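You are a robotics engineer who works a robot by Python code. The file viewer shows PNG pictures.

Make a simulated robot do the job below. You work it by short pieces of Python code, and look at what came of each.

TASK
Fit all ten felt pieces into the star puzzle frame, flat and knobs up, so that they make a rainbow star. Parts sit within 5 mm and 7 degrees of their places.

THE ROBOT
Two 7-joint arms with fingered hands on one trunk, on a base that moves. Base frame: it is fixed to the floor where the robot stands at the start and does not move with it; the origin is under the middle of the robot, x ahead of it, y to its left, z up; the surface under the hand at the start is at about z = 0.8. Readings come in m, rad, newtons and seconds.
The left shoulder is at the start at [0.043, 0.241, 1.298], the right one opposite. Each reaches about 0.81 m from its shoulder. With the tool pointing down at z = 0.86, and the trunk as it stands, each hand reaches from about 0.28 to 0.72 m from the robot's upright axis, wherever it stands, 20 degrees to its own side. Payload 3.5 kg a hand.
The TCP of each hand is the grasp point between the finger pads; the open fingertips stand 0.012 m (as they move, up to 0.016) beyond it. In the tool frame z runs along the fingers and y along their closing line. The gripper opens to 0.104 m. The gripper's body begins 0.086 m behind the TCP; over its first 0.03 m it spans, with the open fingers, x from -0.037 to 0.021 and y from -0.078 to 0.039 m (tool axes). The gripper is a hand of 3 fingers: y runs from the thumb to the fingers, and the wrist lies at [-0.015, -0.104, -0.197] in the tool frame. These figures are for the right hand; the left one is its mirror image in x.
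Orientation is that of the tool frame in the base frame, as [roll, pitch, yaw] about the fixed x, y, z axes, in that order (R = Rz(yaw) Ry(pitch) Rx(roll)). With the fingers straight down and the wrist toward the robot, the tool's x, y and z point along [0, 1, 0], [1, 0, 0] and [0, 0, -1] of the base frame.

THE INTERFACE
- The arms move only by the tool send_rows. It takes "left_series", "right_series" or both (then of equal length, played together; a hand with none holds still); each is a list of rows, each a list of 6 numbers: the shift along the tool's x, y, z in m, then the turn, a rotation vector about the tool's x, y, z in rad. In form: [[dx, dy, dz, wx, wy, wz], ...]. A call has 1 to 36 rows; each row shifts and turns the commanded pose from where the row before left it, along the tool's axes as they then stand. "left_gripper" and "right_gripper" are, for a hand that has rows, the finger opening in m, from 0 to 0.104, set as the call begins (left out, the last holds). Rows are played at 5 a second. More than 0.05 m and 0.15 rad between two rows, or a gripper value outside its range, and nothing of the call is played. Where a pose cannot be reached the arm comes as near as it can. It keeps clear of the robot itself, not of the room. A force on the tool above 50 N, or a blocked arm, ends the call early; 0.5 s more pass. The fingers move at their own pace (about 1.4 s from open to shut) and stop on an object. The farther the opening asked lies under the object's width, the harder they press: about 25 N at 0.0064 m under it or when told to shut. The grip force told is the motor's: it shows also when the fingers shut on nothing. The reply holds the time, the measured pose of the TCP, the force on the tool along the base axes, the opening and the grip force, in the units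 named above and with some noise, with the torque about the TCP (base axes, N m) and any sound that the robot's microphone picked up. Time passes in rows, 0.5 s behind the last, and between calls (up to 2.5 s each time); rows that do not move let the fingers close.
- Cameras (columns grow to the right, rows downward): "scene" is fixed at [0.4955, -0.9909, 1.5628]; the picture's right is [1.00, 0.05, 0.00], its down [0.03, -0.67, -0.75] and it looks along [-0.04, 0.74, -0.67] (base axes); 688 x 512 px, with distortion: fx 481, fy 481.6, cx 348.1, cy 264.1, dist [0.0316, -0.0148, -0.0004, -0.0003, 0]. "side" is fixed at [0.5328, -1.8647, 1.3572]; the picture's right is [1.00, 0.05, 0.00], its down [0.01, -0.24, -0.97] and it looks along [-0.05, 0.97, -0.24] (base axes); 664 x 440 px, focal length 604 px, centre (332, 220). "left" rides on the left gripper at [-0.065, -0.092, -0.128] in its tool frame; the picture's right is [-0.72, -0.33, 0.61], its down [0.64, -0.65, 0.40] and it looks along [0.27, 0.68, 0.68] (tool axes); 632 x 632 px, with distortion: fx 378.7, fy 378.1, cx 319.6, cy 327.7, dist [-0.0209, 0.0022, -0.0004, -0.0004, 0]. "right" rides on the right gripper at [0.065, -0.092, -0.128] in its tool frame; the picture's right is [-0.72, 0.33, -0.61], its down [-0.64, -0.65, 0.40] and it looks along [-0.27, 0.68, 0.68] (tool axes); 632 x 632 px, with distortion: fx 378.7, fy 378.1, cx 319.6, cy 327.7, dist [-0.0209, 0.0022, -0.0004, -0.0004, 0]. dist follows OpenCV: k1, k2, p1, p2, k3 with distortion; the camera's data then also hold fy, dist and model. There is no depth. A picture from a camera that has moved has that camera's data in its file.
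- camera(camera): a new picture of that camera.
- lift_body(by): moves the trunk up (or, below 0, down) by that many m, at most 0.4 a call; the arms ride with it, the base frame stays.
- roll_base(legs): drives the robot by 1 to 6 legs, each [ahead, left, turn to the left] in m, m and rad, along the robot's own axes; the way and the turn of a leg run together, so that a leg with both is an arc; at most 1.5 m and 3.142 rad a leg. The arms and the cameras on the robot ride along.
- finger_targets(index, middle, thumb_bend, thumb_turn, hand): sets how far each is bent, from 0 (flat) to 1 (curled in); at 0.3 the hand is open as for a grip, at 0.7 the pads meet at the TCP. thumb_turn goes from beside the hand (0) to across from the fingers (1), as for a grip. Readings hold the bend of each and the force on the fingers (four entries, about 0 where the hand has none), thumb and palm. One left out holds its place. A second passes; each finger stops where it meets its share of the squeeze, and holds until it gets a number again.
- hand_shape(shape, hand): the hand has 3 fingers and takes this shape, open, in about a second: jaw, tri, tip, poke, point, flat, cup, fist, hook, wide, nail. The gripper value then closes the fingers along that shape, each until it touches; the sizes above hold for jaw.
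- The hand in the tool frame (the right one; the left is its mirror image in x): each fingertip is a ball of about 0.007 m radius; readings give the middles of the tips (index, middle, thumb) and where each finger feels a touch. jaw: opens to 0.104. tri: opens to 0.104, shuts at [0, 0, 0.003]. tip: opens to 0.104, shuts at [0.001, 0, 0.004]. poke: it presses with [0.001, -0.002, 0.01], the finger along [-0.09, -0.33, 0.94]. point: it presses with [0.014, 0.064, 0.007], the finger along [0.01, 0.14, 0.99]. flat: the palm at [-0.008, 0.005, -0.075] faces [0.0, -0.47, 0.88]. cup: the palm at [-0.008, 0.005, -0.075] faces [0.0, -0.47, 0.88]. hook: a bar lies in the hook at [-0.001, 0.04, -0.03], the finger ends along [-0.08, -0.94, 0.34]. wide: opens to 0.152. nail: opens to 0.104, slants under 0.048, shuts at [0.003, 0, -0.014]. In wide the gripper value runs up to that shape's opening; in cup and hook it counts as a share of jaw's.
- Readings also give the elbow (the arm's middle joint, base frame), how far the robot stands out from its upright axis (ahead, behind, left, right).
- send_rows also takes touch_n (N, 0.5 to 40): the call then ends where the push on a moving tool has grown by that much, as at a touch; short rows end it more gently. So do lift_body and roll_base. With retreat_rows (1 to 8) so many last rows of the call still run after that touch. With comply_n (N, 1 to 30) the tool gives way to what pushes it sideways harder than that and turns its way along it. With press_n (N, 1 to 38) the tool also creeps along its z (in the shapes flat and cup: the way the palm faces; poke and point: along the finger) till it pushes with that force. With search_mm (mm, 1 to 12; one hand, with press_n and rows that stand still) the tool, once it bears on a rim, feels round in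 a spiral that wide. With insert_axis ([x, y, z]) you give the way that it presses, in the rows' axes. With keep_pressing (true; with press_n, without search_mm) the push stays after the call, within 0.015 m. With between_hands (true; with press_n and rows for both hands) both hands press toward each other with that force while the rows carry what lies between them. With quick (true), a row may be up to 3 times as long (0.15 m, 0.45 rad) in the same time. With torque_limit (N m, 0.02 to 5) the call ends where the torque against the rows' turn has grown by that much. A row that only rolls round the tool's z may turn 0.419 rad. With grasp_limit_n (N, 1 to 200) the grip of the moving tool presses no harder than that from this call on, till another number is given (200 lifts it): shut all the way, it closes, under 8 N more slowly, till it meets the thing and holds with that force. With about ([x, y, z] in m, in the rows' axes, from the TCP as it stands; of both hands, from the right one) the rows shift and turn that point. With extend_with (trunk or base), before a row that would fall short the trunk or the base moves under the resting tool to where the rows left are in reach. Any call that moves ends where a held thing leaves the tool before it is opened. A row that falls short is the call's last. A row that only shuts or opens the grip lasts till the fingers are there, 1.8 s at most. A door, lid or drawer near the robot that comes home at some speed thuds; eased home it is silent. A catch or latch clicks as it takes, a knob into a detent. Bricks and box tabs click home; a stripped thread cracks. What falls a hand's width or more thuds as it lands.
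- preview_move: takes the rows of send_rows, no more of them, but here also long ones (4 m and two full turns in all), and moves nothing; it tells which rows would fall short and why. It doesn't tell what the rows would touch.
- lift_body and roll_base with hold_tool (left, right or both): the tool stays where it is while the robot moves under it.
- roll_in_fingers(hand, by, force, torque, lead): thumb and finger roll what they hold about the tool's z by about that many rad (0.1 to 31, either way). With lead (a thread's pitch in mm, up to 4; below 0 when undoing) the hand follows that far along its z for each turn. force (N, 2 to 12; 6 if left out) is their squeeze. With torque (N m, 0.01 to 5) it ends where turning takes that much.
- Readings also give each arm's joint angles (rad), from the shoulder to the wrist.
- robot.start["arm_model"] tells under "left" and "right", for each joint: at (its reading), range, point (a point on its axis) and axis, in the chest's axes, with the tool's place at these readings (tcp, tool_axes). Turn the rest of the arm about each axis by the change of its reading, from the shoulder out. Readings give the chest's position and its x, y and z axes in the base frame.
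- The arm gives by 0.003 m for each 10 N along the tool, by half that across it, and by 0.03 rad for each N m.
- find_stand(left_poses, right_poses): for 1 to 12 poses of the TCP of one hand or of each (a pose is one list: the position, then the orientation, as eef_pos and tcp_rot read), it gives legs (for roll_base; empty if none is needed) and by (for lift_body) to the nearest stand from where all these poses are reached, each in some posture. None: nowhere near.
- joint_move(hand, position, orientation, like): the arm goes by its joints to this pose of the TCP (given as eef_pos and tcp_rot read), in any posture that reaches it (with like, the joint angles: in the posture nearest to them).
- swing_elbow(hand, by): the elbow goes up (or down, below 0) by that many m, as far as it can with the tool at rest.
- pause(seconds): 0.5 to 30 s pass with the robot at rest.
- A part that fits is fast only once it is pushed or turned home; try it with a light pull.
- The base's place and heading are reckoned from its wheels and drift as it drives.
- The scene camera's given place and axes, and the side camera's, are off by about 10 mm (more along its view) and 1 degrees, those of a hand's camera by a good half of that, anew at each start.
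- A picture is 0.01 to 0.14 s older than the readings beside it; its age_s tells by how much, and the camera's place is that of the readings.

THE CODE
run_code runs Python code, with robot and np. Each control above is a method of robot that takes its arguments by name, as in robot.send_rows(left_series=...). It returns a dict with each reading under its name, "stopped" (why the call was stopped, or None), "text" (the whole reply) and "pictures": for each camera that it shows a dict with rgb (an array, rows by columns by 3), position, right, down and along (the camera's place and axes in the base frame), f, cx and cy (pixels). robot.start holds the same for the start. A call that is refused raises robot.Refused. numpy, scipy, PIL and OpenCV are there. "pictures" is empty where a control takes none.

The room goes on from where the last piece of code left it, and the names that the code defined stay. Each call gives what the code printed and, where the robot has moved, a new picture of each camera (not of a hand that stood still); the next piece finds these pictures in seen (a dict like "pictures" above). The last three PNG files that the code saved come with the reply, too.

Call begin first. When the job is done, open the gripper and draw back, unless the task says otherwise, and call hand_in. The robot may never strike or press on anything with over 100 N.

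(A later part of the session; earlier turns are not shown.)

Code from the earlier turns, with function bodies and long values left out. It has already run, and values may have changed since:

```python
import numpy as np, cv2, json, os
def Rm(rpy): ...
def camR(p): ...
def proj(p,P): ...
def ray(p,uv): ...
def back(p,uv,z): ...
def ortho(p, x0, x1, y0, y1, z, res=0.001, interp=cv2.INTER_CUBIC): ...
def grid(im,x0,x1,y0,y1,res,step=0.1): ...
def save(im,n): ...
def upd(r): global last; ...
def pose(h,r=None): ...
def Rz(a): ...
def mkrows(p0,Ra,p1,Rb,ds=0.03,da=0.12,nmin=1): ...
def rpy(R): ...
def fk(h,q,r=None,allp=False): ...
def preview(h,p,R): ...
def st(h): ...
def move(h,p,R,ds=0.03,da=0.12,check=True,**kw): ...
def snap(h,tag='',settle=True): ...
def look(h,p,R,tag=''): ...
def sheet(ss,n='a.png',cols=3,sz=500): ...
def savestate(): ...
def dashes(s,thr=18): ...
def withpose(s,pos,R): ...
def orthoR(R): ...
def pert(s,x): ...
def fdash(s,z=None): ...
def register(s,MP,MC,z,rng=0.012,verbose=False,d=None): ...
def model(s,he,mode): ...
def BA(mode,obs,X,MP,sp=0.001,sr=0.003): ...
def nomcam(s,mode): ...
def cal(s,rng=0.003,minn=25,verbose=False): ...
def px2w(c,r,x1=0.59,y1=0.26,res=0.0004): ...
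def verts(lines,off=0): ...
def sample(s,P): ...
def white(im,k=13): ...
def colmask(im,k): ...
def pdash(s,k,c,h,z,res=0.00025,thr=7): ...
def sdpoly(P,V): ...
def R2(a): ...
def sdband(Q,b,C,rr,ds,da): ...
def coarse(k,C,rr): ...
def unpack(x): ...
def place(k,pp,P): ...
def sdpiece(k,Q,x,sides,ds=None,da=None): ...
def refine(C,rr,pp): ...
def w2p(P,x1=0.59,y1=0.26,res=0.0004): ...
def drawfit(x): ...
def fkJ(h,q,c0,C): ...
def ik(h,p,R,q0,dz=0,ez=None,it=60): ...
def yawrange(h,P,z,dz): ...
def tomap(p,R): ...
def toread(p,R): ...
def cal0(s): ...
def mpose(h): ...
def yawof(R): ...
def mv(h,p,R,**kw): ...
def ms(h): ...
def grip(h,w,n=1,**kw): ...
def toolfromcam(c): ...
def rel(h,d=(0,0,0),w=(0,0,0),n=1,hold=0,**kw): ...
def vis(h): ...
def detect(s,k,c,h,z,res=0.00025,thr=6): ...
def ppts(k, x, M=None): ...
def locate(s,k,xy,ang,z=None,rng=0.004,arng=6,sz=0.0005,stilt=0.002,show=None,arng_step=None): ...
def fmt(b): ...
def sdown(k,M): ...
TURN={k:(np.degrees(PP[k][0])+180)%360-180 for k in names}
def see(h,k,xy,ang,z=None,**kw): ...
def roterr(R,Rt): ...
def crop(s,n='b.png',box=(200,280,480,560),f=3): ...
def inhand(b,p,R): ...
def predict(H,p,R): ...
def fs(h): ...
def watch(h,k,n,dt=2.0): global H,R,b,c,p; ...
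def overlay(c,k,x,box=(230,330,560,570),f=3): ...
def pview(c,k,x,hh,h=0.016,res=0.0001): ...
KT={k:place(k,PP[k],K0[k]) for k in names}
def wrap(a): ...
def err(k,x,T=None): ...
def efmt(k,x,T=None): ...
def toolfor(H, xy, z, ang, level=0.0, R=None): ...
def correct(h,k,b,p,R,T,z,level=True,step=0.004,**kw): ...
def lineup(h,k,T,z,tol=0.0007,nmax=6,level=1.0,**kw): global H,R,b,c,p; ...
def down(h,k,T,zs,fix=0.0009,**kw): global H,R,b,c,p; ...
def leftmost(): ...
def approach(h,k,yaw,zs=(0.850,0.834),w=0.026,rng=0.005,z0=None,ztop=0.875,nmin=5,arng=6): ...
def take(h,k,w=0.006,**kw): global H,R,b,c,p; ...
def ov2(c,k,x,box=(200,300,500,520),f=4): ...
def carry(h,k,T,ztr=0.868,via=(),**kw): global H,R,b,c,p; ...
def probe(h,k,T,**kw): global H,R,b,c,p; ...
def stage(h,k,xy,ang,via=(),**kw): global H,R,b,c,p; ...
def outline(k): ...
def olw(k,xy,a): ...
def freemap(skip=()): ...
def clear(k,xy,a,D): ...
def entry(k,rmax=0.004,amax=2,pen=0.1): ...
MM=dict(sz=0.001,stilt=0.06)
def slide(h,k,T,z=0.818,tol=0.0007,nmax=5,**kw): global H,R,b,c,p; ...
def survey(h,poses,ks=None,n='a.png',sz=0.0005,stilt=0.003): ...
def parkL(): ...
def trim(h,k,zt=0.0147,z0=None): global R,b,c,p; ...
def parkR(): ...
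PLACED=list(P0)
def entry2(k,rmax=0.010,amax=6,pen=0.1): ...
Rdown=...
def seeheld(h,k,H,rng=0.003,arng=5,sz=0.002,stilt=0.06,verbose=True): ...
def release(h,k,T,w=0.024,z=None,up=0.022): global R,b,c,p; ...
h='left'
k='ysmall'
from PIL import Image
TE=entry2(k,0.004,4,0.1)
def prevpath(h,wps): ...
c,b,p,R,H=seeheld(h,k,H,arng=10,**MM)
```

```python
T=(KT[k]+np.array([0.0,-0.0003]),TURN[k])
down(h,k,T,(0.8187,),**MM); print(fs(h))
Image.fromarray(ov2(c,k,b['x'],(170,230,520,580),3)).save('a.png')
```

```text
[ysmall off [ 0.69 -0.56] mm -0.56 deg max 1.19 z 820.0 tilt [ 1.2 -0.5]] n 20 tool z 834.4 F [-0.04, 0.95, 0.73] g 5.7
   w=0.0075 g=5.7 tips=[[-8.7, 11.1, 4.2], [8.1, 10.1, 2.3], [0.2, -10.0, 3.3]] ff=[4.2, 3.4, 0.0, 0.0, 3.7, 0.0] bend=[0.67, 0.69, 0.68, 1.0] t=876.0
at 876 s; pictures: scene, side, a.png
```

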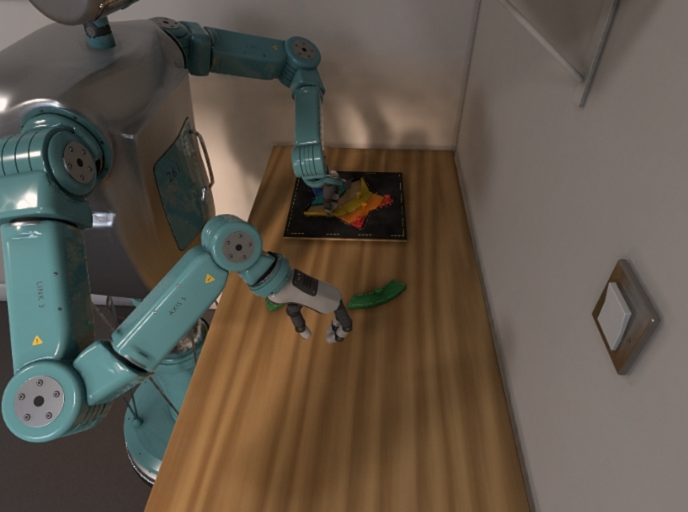

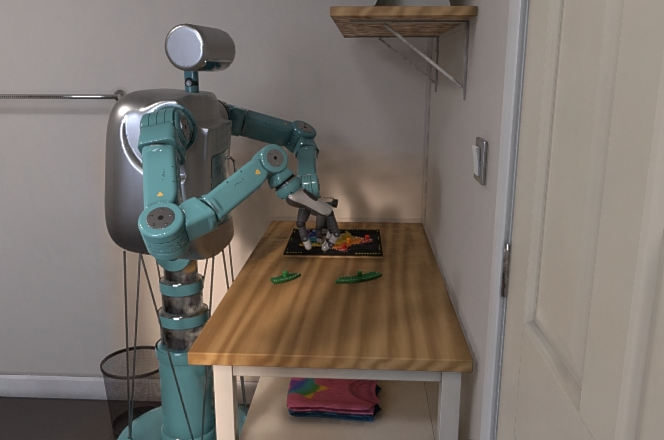

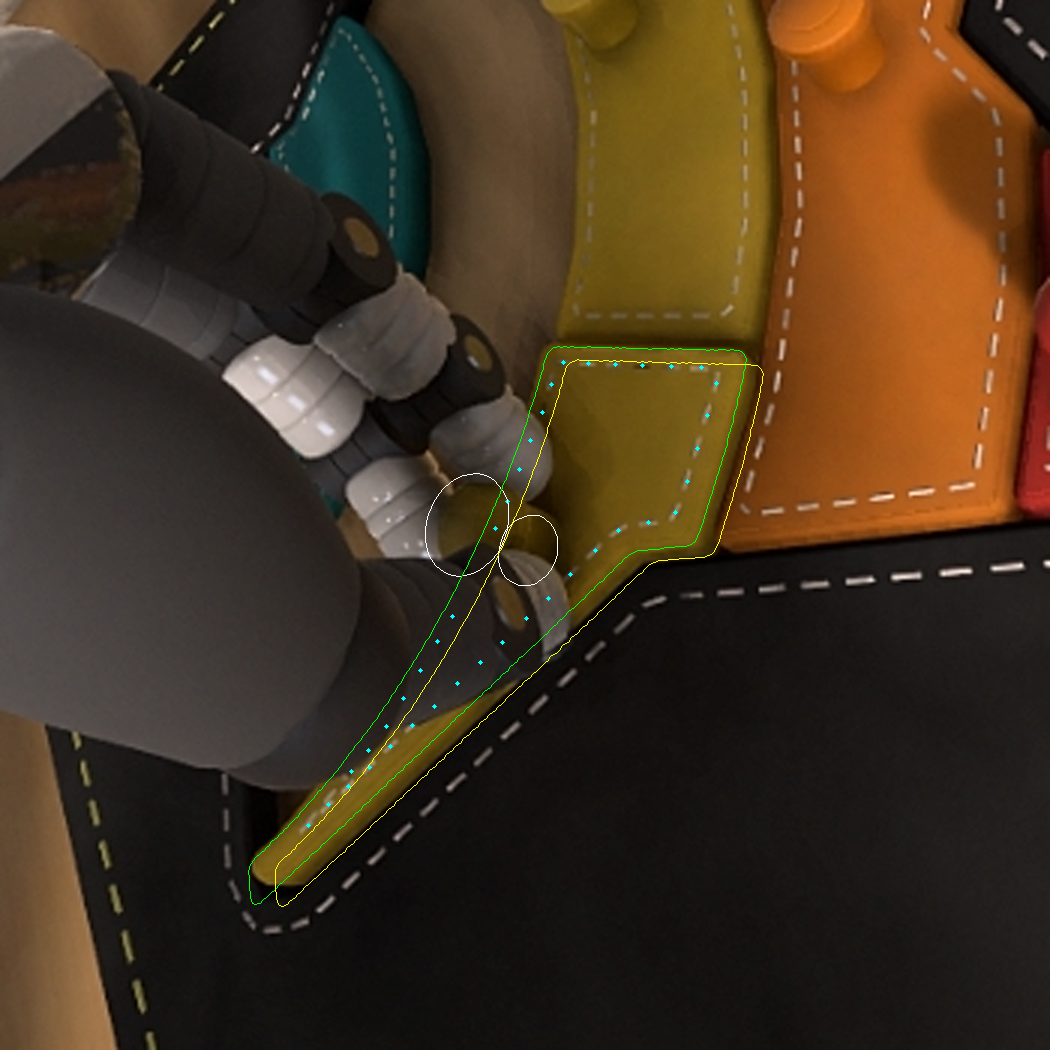

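```python
rel(h,(-0.0003,0.0004,-0.0018),n=2,touch_n=3); probe(h,k,T,**MM); print(fs(h))
Image.fromarray(ov2(c,k,b['x'],(170,230,520,580),3)).save('a.png')
```

```text
[ysmall off [ 0.56 -0.02] mm -0.96 deg max 1.02 z 818.3 tilt [-0.9 -0.7]] tool [389.1  37.9 832.2] F [-0.22, 0.2, 0.31] tq [0.03, 0.0, -0.04] ff [4.0, 2.2, 0.0, 0.0, 5.7, 0.1] in tool [-1.6  3.  13.9]
   w=0.0081 g=7.2 tips=[[-8.7, 11.9, 4.0], [9.2, 10.3, 3.3], [0.0, -8.9, 1.6]] ff=[4.0, 2.2, 0.0, 0.0, 5.7, 0.1] bend=[0.67, 0.69, 0.68, 1.0] t=878.5
at 878 s; pictures: scene, side, a.png
```

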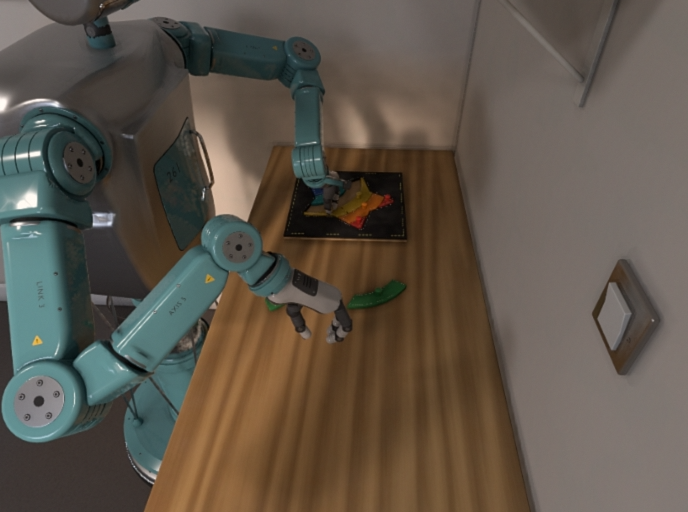

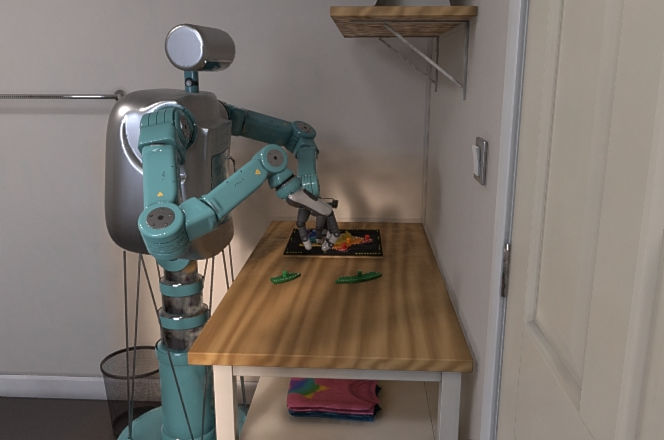

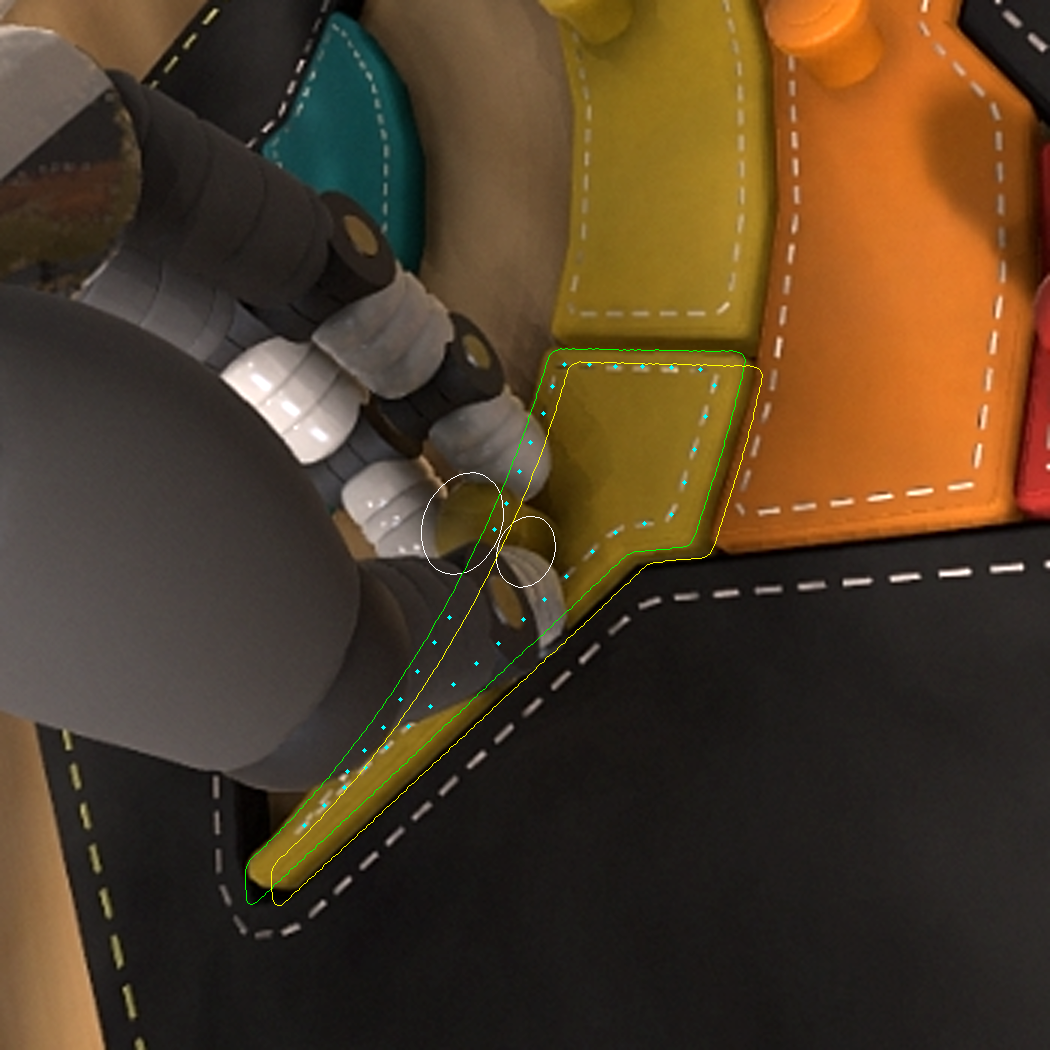

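```python
rel(h,(0,0,-0.0003),(0,0,np.radians(1.3)),n=2,touch_n=3); probe(h,k,T,**MM)
if abs(err(k,b['x'],T)[2])<1.0:
    release(h,k,T); PLACED.append(k); rel(h,(0,0,0.02),n=2)
print(PLACED)
```

```text
[ysmall off [-0.47 -0.16] mm -0.13 deg max 0.54 z 818.4 tilt [-1.3 -0.8]] tool [388.1  38.  832.2] F [0.28, 0.2, -0.11] tq [0.02, 0.01, -0.05] ff [4.3, 2.5, 0.1, 0.0, 5.2, 0.0] in tool [-1.7  2.8 13.9]
  open [ysmall off [-0.67 -0.1 ] mm 0.60 deg max 0.91 z 817.0 tilt [0.1 0.1]] n 15    w=0.022 g=0.0 tips=[[-9.5, 19.2, 4.0], [7.6, 18.3, 4.0], [0.0, -20.4, 3.0]] ff=[0.1, 0.0, 0.0, 0.0, 0.0, 0.1] bend=[0.61, 0.61, 0.62, 1.0] t=883.0
  up   [ysmall off [-0.64  0.11] mm 0.13 deg max 0.71 z 817.0 tilt [0.1 0.4]] n 20
['orange', 'redL', 'purple', 'blue', 'teal', 'ybig', 'redR', 'ysmall']
at 886 s; pictures: scene, left, side
```

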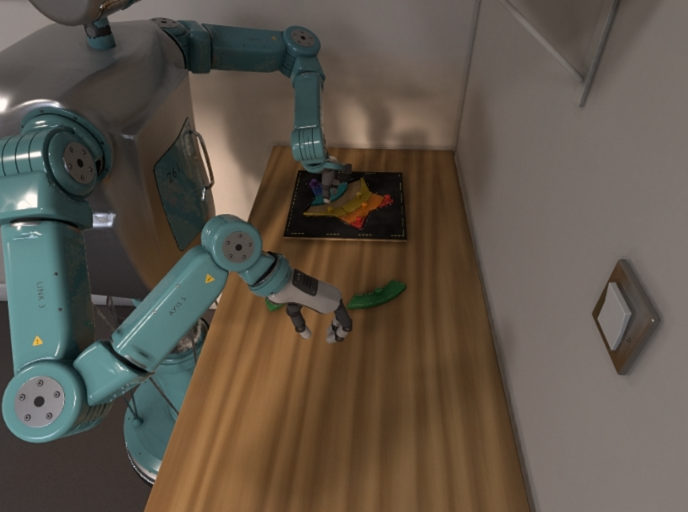

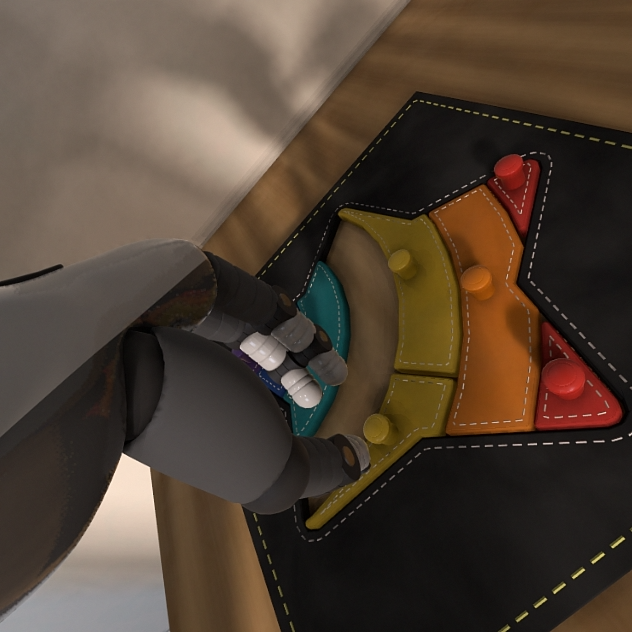

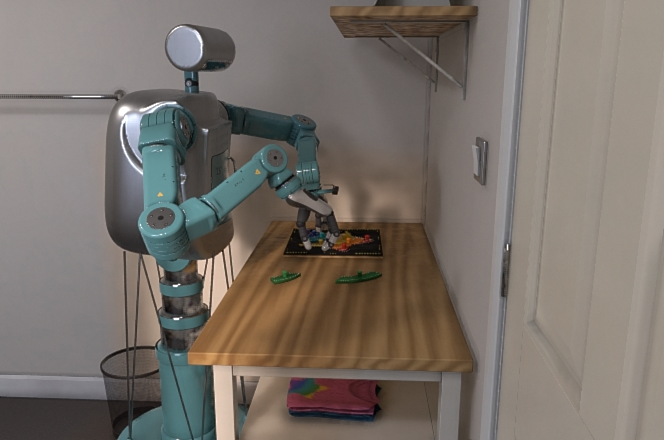

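```python
savestate()
survey(h,[(np.array([0.36,0.08,0.885]),Rdown(60)),(np.array([0.37,0.13,0.885]),Rdown(30))],ks=['ysmall','ybig','teal','orange','blue'])
TE=entry2('green',0.012,8,0.05)
D=freemap(('green',)); print('clear at target',clear('green',KT['green'],TURN['green'],D))
```

```text
[ysmall off [-0.63 -0.36] mm -0.10 deg max 0.77 z 817.3 tilt [-0.  -0.1]] n 36 of 40 nfit 122
   [ybig off [ 0.45 -0.09] mm 0.17 deg max 0.67 z 818.1 tilt [-0.2  0.1]] n 62 of 72 nfit 122
   [teal off [-0.54  0.11] mm -0.01 deg max 0.56 z 817.8 tilt [-0. -0.]] n 41 of 59 nfit 122
   [orange off [ 0.1  -0.32] mm 0.07 deg max 0.42 z 817.6 tilt [-0.   0.1]] n 67 of 73 nfit 122
   [blue off [0.25 0.54] mm -0.74 deg max 0.90 z 817.6 tilt [-0. -0.]] n 14 of 34 nfit 122
   [ysmall off [-0.52 -0.34] mm -0.09 deg max 0.67 z 817.5 tilt [0. 0.]] n 36 of 40 nfit 120
   [ybig off [0.43 0.33] mm 0.12 deg max 0.63 z 817.9 tilt [-0.3  0. ]] n 62 of 72 nfit 120
   [teal off [-0.56  0.4 ] mm -0.02 deg max 0.72 z 817.5 tilt [ 0.1 -0. ]] n 52 of 59 nfit 120
   [orange off [ 0.45 -0.07] mm -0.02 deg max 0.48 z 817.1 tilt [-0.1  0.2]] n 63 of 73 nfit 120
   [blue off [-0.05  0.8 ] mm -0.39 deg max 0.99 z 817.2 tilt [-0.2  0.1]] n 24 of 34 nfit 120
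  entry green shift [0.92 0.88] turn 0.68 clearance 2.09
clear at target 0.0013456176
at 889 s; pictures: scene, left, side, a.png
```

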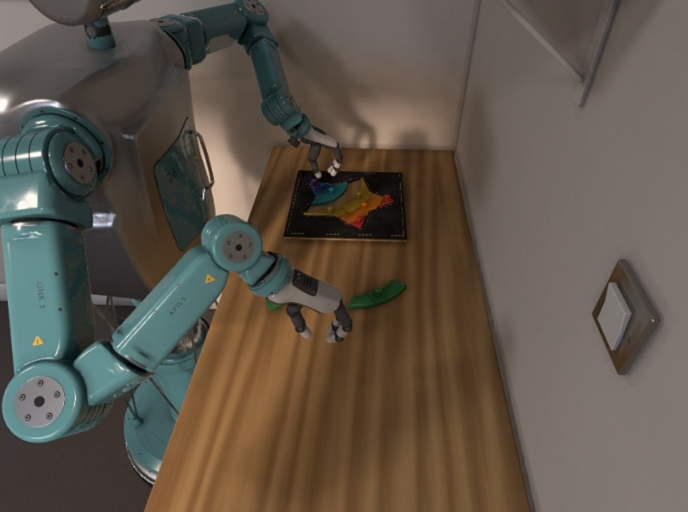

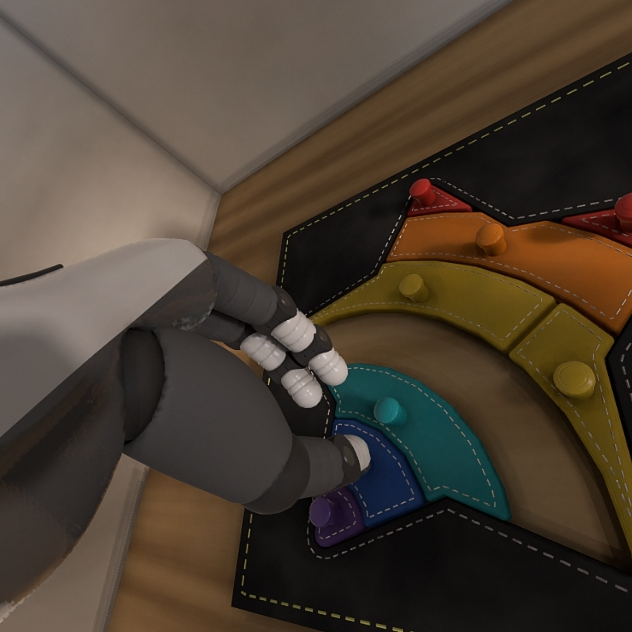

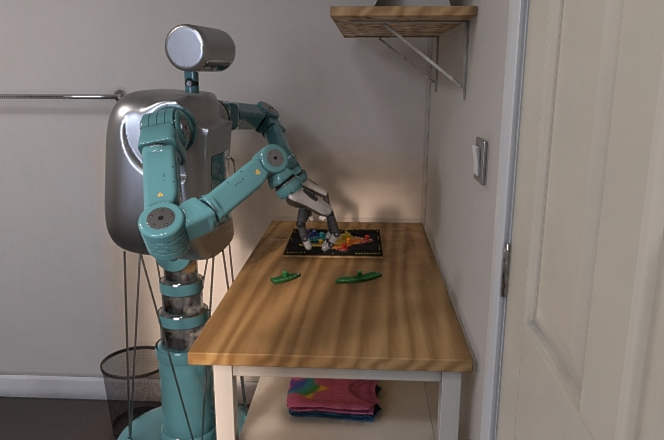

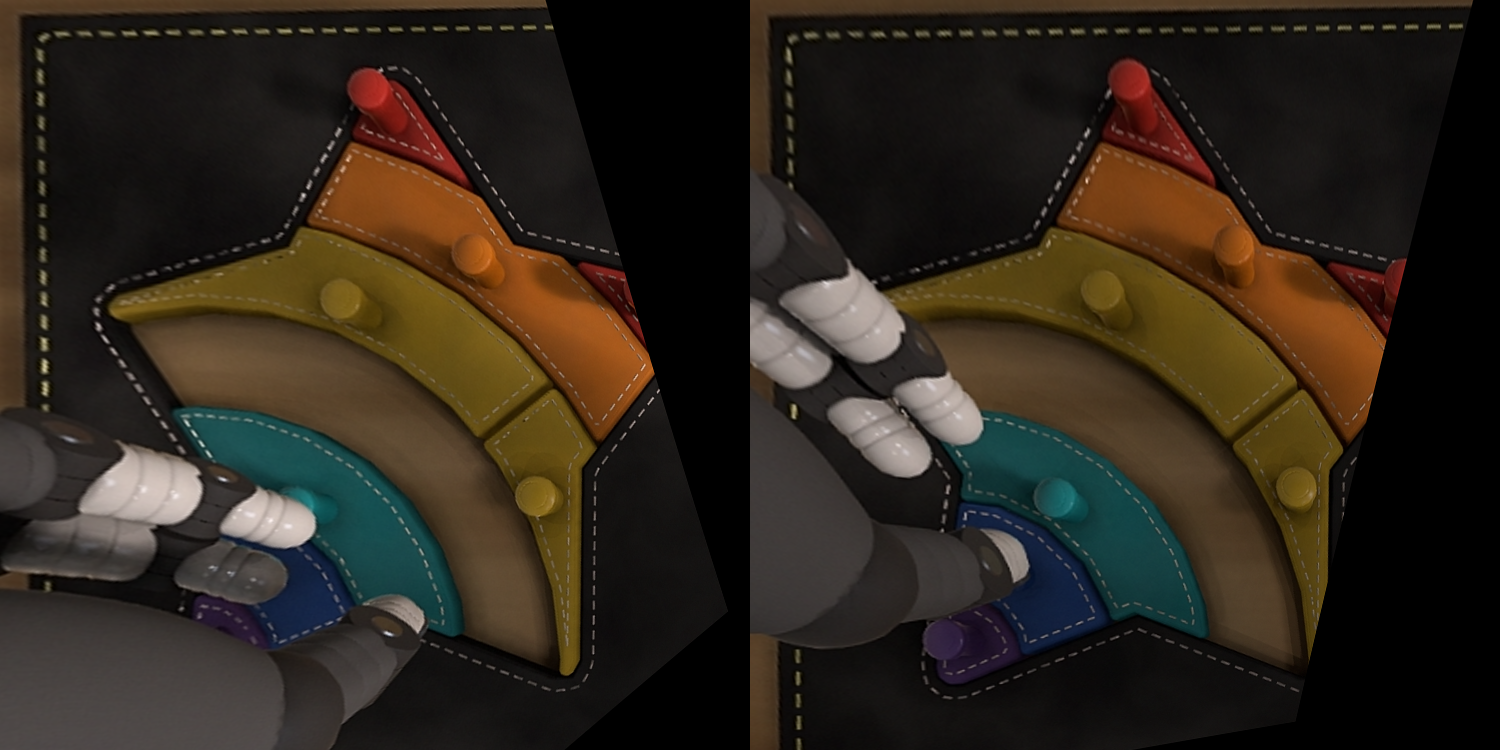

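```python
k='green'
for yaw in (35,25,15):
    print(yaw,prevpath(h,[((0.45,-0.05,0.885),Rdown(yaw)),((0.52,-0.249,0.875),Rdown(yaw)),((0.52,-0.249,0.824),Rdown(yaw))]))
print(ms('right'))
```

```text
9
35 every row is in reach
left fingertips at the last pose, as now bent (base frame): [[0.54, -0.247, 0.82], [0.53, -0.233, 0.82], [0.503, -0.262, 0.821]]
9
25 every row is in reach
left fingertips at the last pose, as now bent (base frame): [[0.54, -0.251, 0.82], [0.533, -0.235, 0.82], [0.501, -0.259, 0.821]]
9
15 every row is in reach
left fingertips at the last pose, as now bent (base frame): [[0.54, -0.254, 0.82], [0.536, -0.238, 0.82], [0.5, -0.256, 0.821]]
right p=[ 421.  -498.6  971. ] yaw=-0.07 z-axis=[0.002 0.006] F=[0.7, -0.4, 0.0] w=0.0243 g=0.1 el=[ 0.13 -0.68  1.05] q=[ 0.31  0.9  -0.18  2.37  0.67 -1.58  0.7 ]
at 889 s; pictures: scene, side
```

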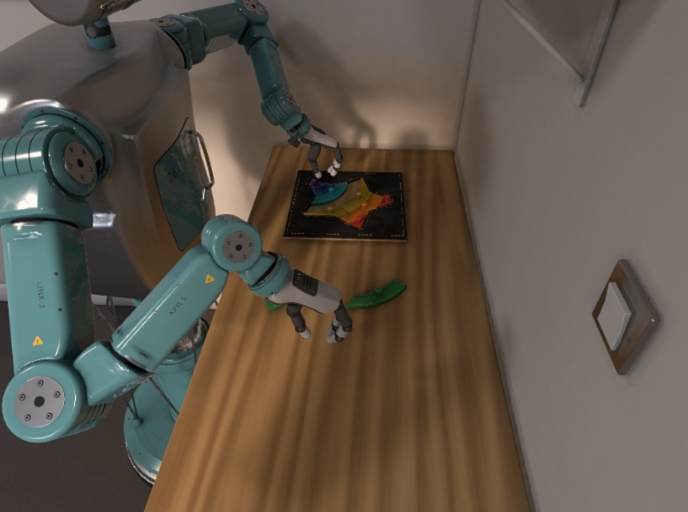

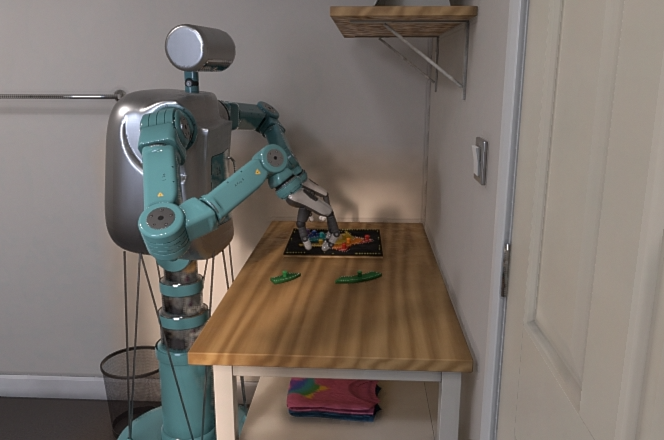

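```python
mv('right',np.array([0.40,-0.58,0.97]),Rdown(-10))
mv(h,np.array([0.47,-0.05,0.89]),Rdown(35),ds=0.03)
c,b,p,R=approach(h,k,35); trim(h,k)
Image.fromarray(ov2(c,k,b['x'],(120,200,560,600),2)).save('a.png')
```

```text
see xyz=[ 521.17 -250.56  809.78] ang=0.85 tilt=[ 0.08 -0.02] n=47/55 rms=0.21 sd=[0.04 0.08 0.15],[0.06 0.13 0.1 ] tool [ 518.4 -251.8  850.6] nfit 33
  see xyz=[ 520.56 -249.77  809.65] ang=0.78 tilt=[ 0.06 -0.12] n=42/47 rms=0.22 sd=[0.03 0.08 0.14],[0.06 0.12 0.12] tool [ 520.4 -249.2  833.6] nfit 0
  see xyz=[ 521.36 -249.58  810.01] ang=0.81 tilt=[ 0.04 -0.05] n=40/45 rms=0.17 sd=[0.03 0.08 0.12],[0.06 0.11 0.1 ] tool [ 518.8 -250.9  824.3] knob in tool [-0.4  2.8 14.3]
left p=[ 518.9 -251.4  823.7] yaw=35.16 z-axis=[-0.002  0.004] F=[0.4, 0.0, 0.5] w=0.024 g=0.0 el=[ 0.32 -0.05  1.09] q=[ 1.21 -0.19 -1.66  1.    0.56 -1.56  1.94]
at 900 s; pictures: scene, right, left, side, a.png
```

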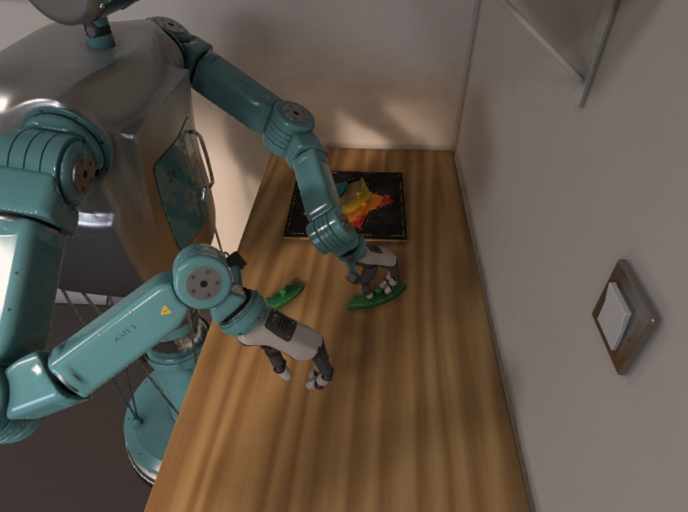

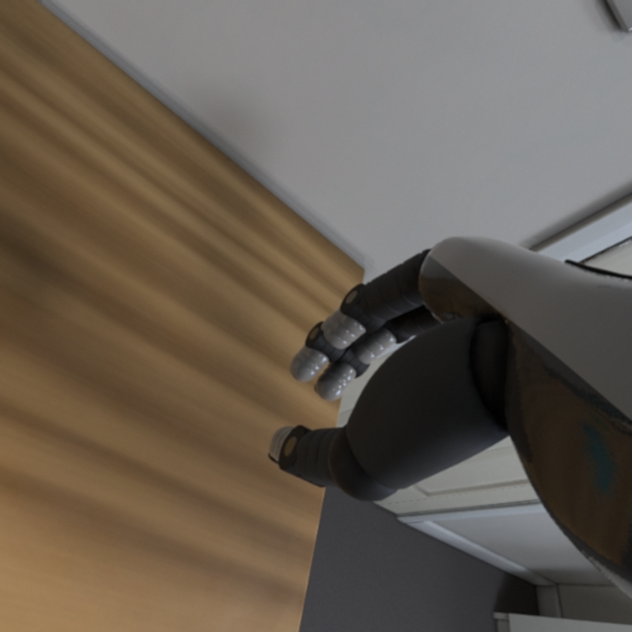

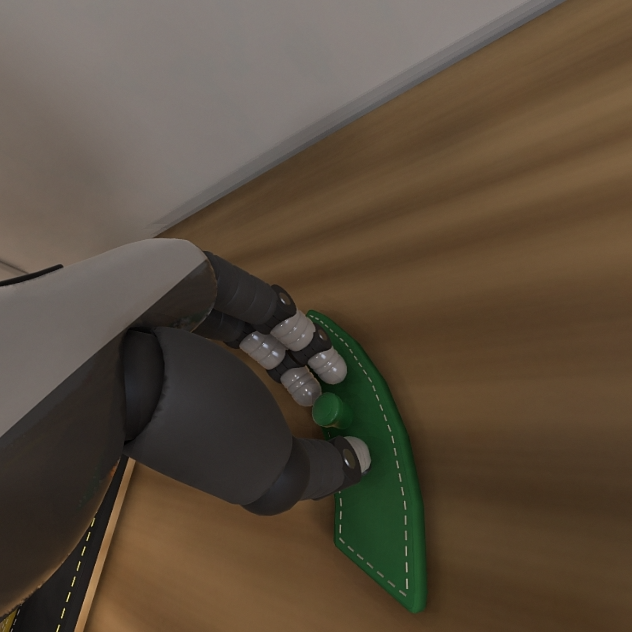

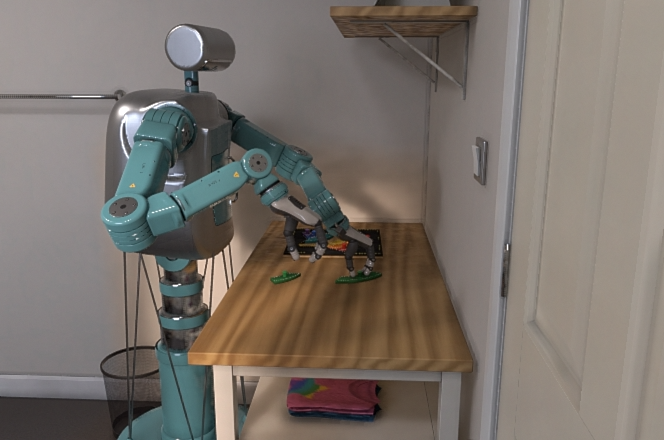

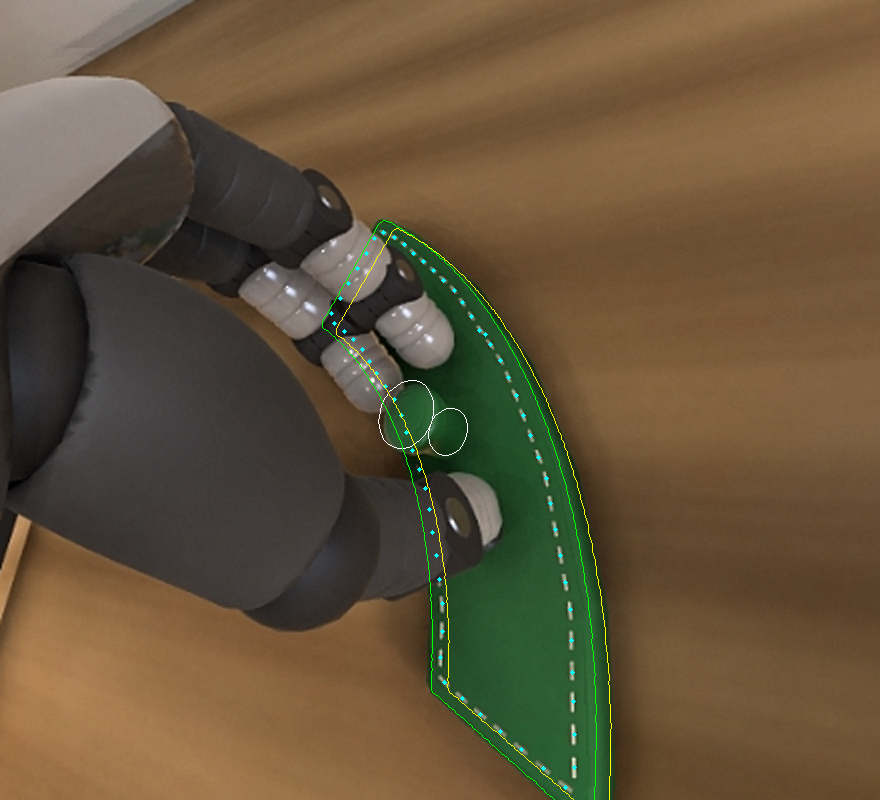

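```python
take(h,k,w=0.006,**MM)
Image.fromarray(ov2(c,k,b['x'],(120,230,560,630),2)).save('a.png')
```

```text
held xyz=[ 522.55 -250.13  810.32] ang=-0.25 tilt=[-0.05  0.01] n=43/45 rms=0.20 sd=[0.03 0.09 0.14],[0.07 0.23 0.14] | in tool [-1.6  3.5 14. ] rel yaw -35.34 nfit 0
   w=0.0086 g=10.7 tips=[[-8.9, 11.3, 3.3], [10.2, 9.1, 2.6], [0.7, -9.4, 1.1]] ff=[7.0, 6.9, 0.0, 0.0, 8.4, 0.0] bend=[0.67, 0.7, 0.67, 1.0] t=903.2
  held xyz=[ 520.42 -250.64  816.93] ang=-10.40 tilt=[-0.26 -0.09] n=42/46 rms=0.16 sd=[0.03 0.08 0.12],[0.07 0.23 0.12] | in tool [-1.9  2.  15. ] rel yaw -45.56 nfit 0
   w=0.0074 g=3.9 tips=[[-9.8, 10.8, 3.7], [8.7, 8.9, 3.6], [-0.5, -10.8, 2.8]] ff=[2.8, 2.4, 0.0, 0.0, 2.7, 0.0] bend=[0.67, 0.68, 0.67, 1.0] t=906.9
at 907 s; pictures: scene, left, side, a.png
```

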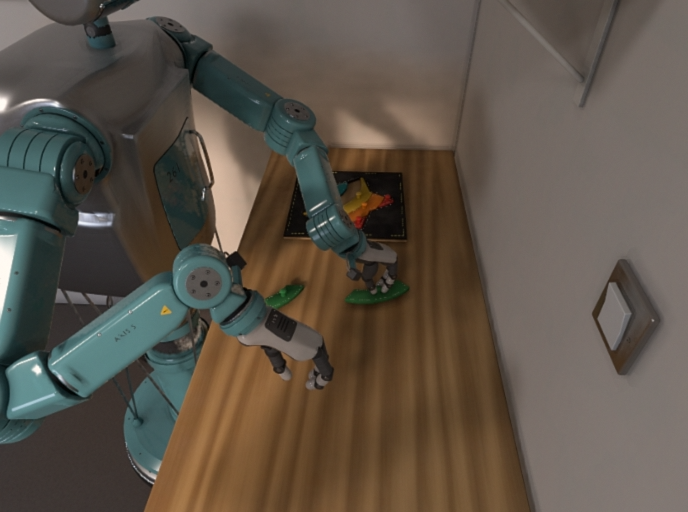

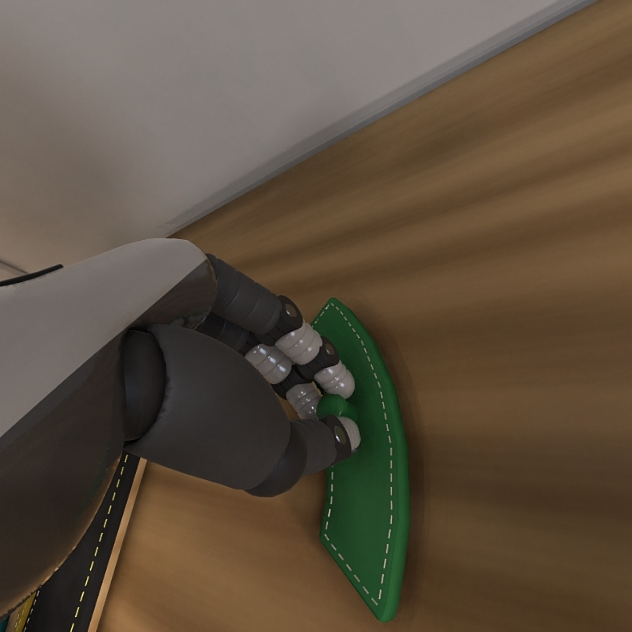

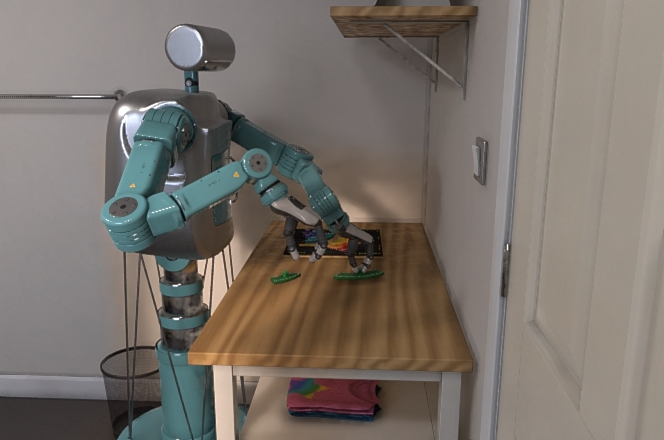

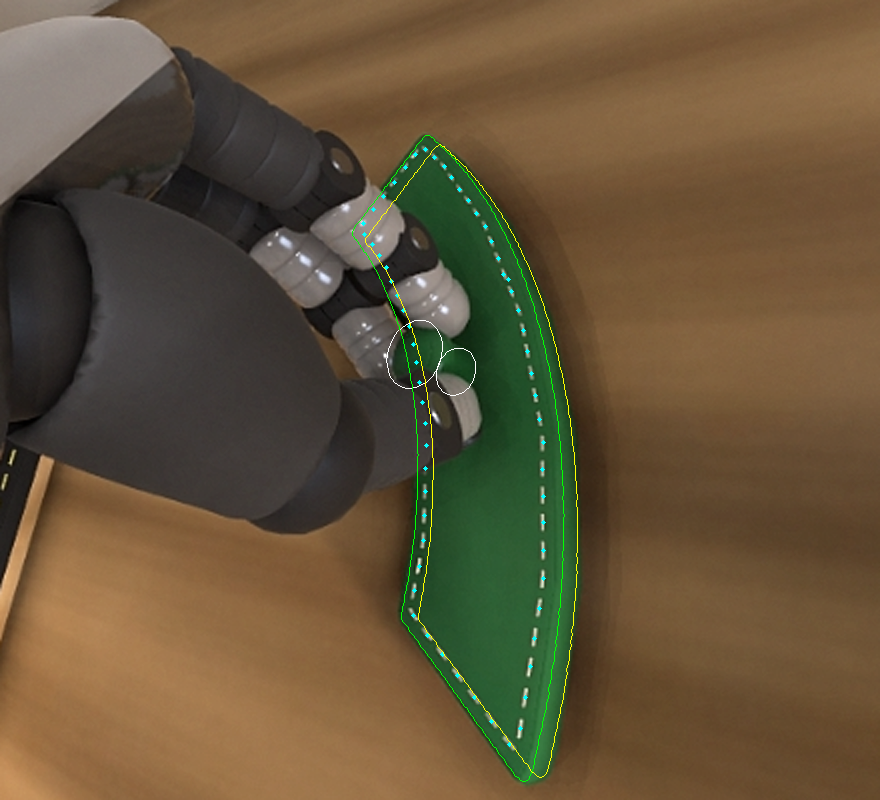

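```python
for i in range(3):
    upd(robot.pause(seconds=1.5)); c,b,p,R,H=seeheld(h,k,H,arng=10,**MM); print(fs(h))
```

```text
held xyz=[ 520.39 -250.53  817.13] ang=-12.76 tilt=[0.5  1.33] n=45/48 rms=0.17 sd=[0.03 0.08 0.11],[0.07 0.22 0.12] | in tool [-1.8  2.  14.8] rel yaw -47.91 nfit 0
   w=0.0071 g=5.5 tips=[[-9.8, 10.8, 3.7], [9.0, 9.5, 3.2], [0.1, -10.3, 3.5]] ff=[4.1, 2.4, 0.1, 0.0, 5.5, 0.0] bend=[0.67, 0.69, 0.68, 1.0] t=908.9
  held xyz=[ 520.6  -251.19  816.74] ang=-12.40 tilt=[-1.42 -0.57] n=44/50 rms=0.18 sd=[0.03 0.08 0.12],[0.07 0.21 0.12] | in tool [-2.5  1.8 15.2] rel yaw -47.56 nfit 0
   w=0.0068 g=3.6 tips=[[-9.8, 10.8, 3.7], [8.8, 8.7, 3.7], [0.3, -10.7, 3.2]] ff=[2.4, 1.3, 0.0, 0.1, 2.5, 0.1] bend=[0.67, 0.68, 0.67, 1.0] t=910.9
  held xyz=[ 520.61 -251.2   816.74] ang=-12.44 tilt=[-1.48 -0.61] n=44/49 rms=0.18 sd=[0.03 0.08 0.11],[0.07 0.21 0.12] | in tool [-2.5  1.8 15.2] rel yaw -47.59 nfit 0
   w=0.0068 g=3.5 tips=[[-9.8, 10.8, 3.7], [8.8, 8.7, 3.7], [0.3, -10.7, 3.2]] ff=[2.5, 1.2, 0.1, 0.0, 2.4, 0.0] bend=[0.67, 0.68, 0.67, 1.0] t=912.9
at 913 s; pictures: scene, side
```

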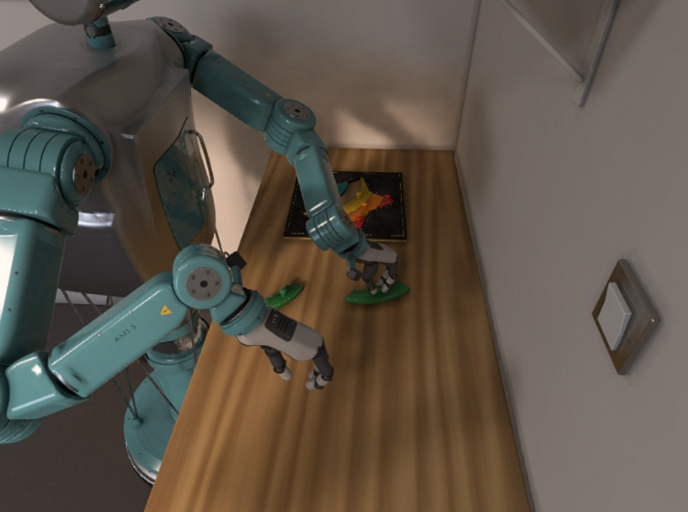

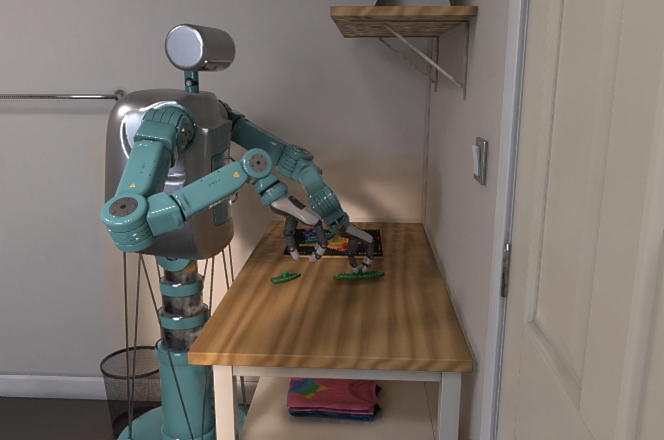

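```python
carry(h,k,TE,**MM); print(ms(h)); print(fs(h))
lineup(h,k,TE,0.840,tol=0.003,level=0.8,**MM); print(fs(h))
Image.fromarray(ov2(c,k,b['x'],(170,230,570,630),3)).save('a.png')
```

```text
place yaw 50.5
  held xyz=[388.4   78.95 851.23] ang=2.87 tilt=[-1.88 -0.87] n=45/47 rms=0.17 sd=[0.03 0.07 0.11],[0.07 0.19 0.13] | in tool [-2.6  1.8 15.2] rel yaw -47.50 nfit 134
left p=[385.   79.9 866.1] yaw=50.40 z-axis=[ 0.001 -0.003] F=[0.2, 0.0, -0.5] w=0.0068 g=3.0 el=[0.23 0.27 1.13] q=[ 1.18  0.98 -1.66  2.27  0.52 -1.78  2.23]
   w=0.0068 g=3.0 tips=[[-9.8, 10.8, 3.7], [8.8, 8.7, 3.7], [0.3, -10.7, 3.2]] ff=[2.3, 1.2, 0.0, 0.1, 2.5, 0.0] bend=[0.67, 0.68, 0.67, 1.0] t=918.9
   [green off [-0.72  0.28] mm -0.84 deg max 1.68 z 840.2 tilt [1.8 2.4]] n 45 nfit 136 F [0.4, 0.1, -1.0]
   w=0.0081 g=6.1 tips=[[-7.7, 11.9, 4.5], [9.0, 8.5, 3.0], [-0.4, -12.4, 2.7]] ff=[1.9, 1.5, 0.0, 0.0, 1.7, 0.0] bend=[0.67, 0.69, 0.67, 1.0] t=920.6
at 921 s; pictures: scene, left, side, a.png
```

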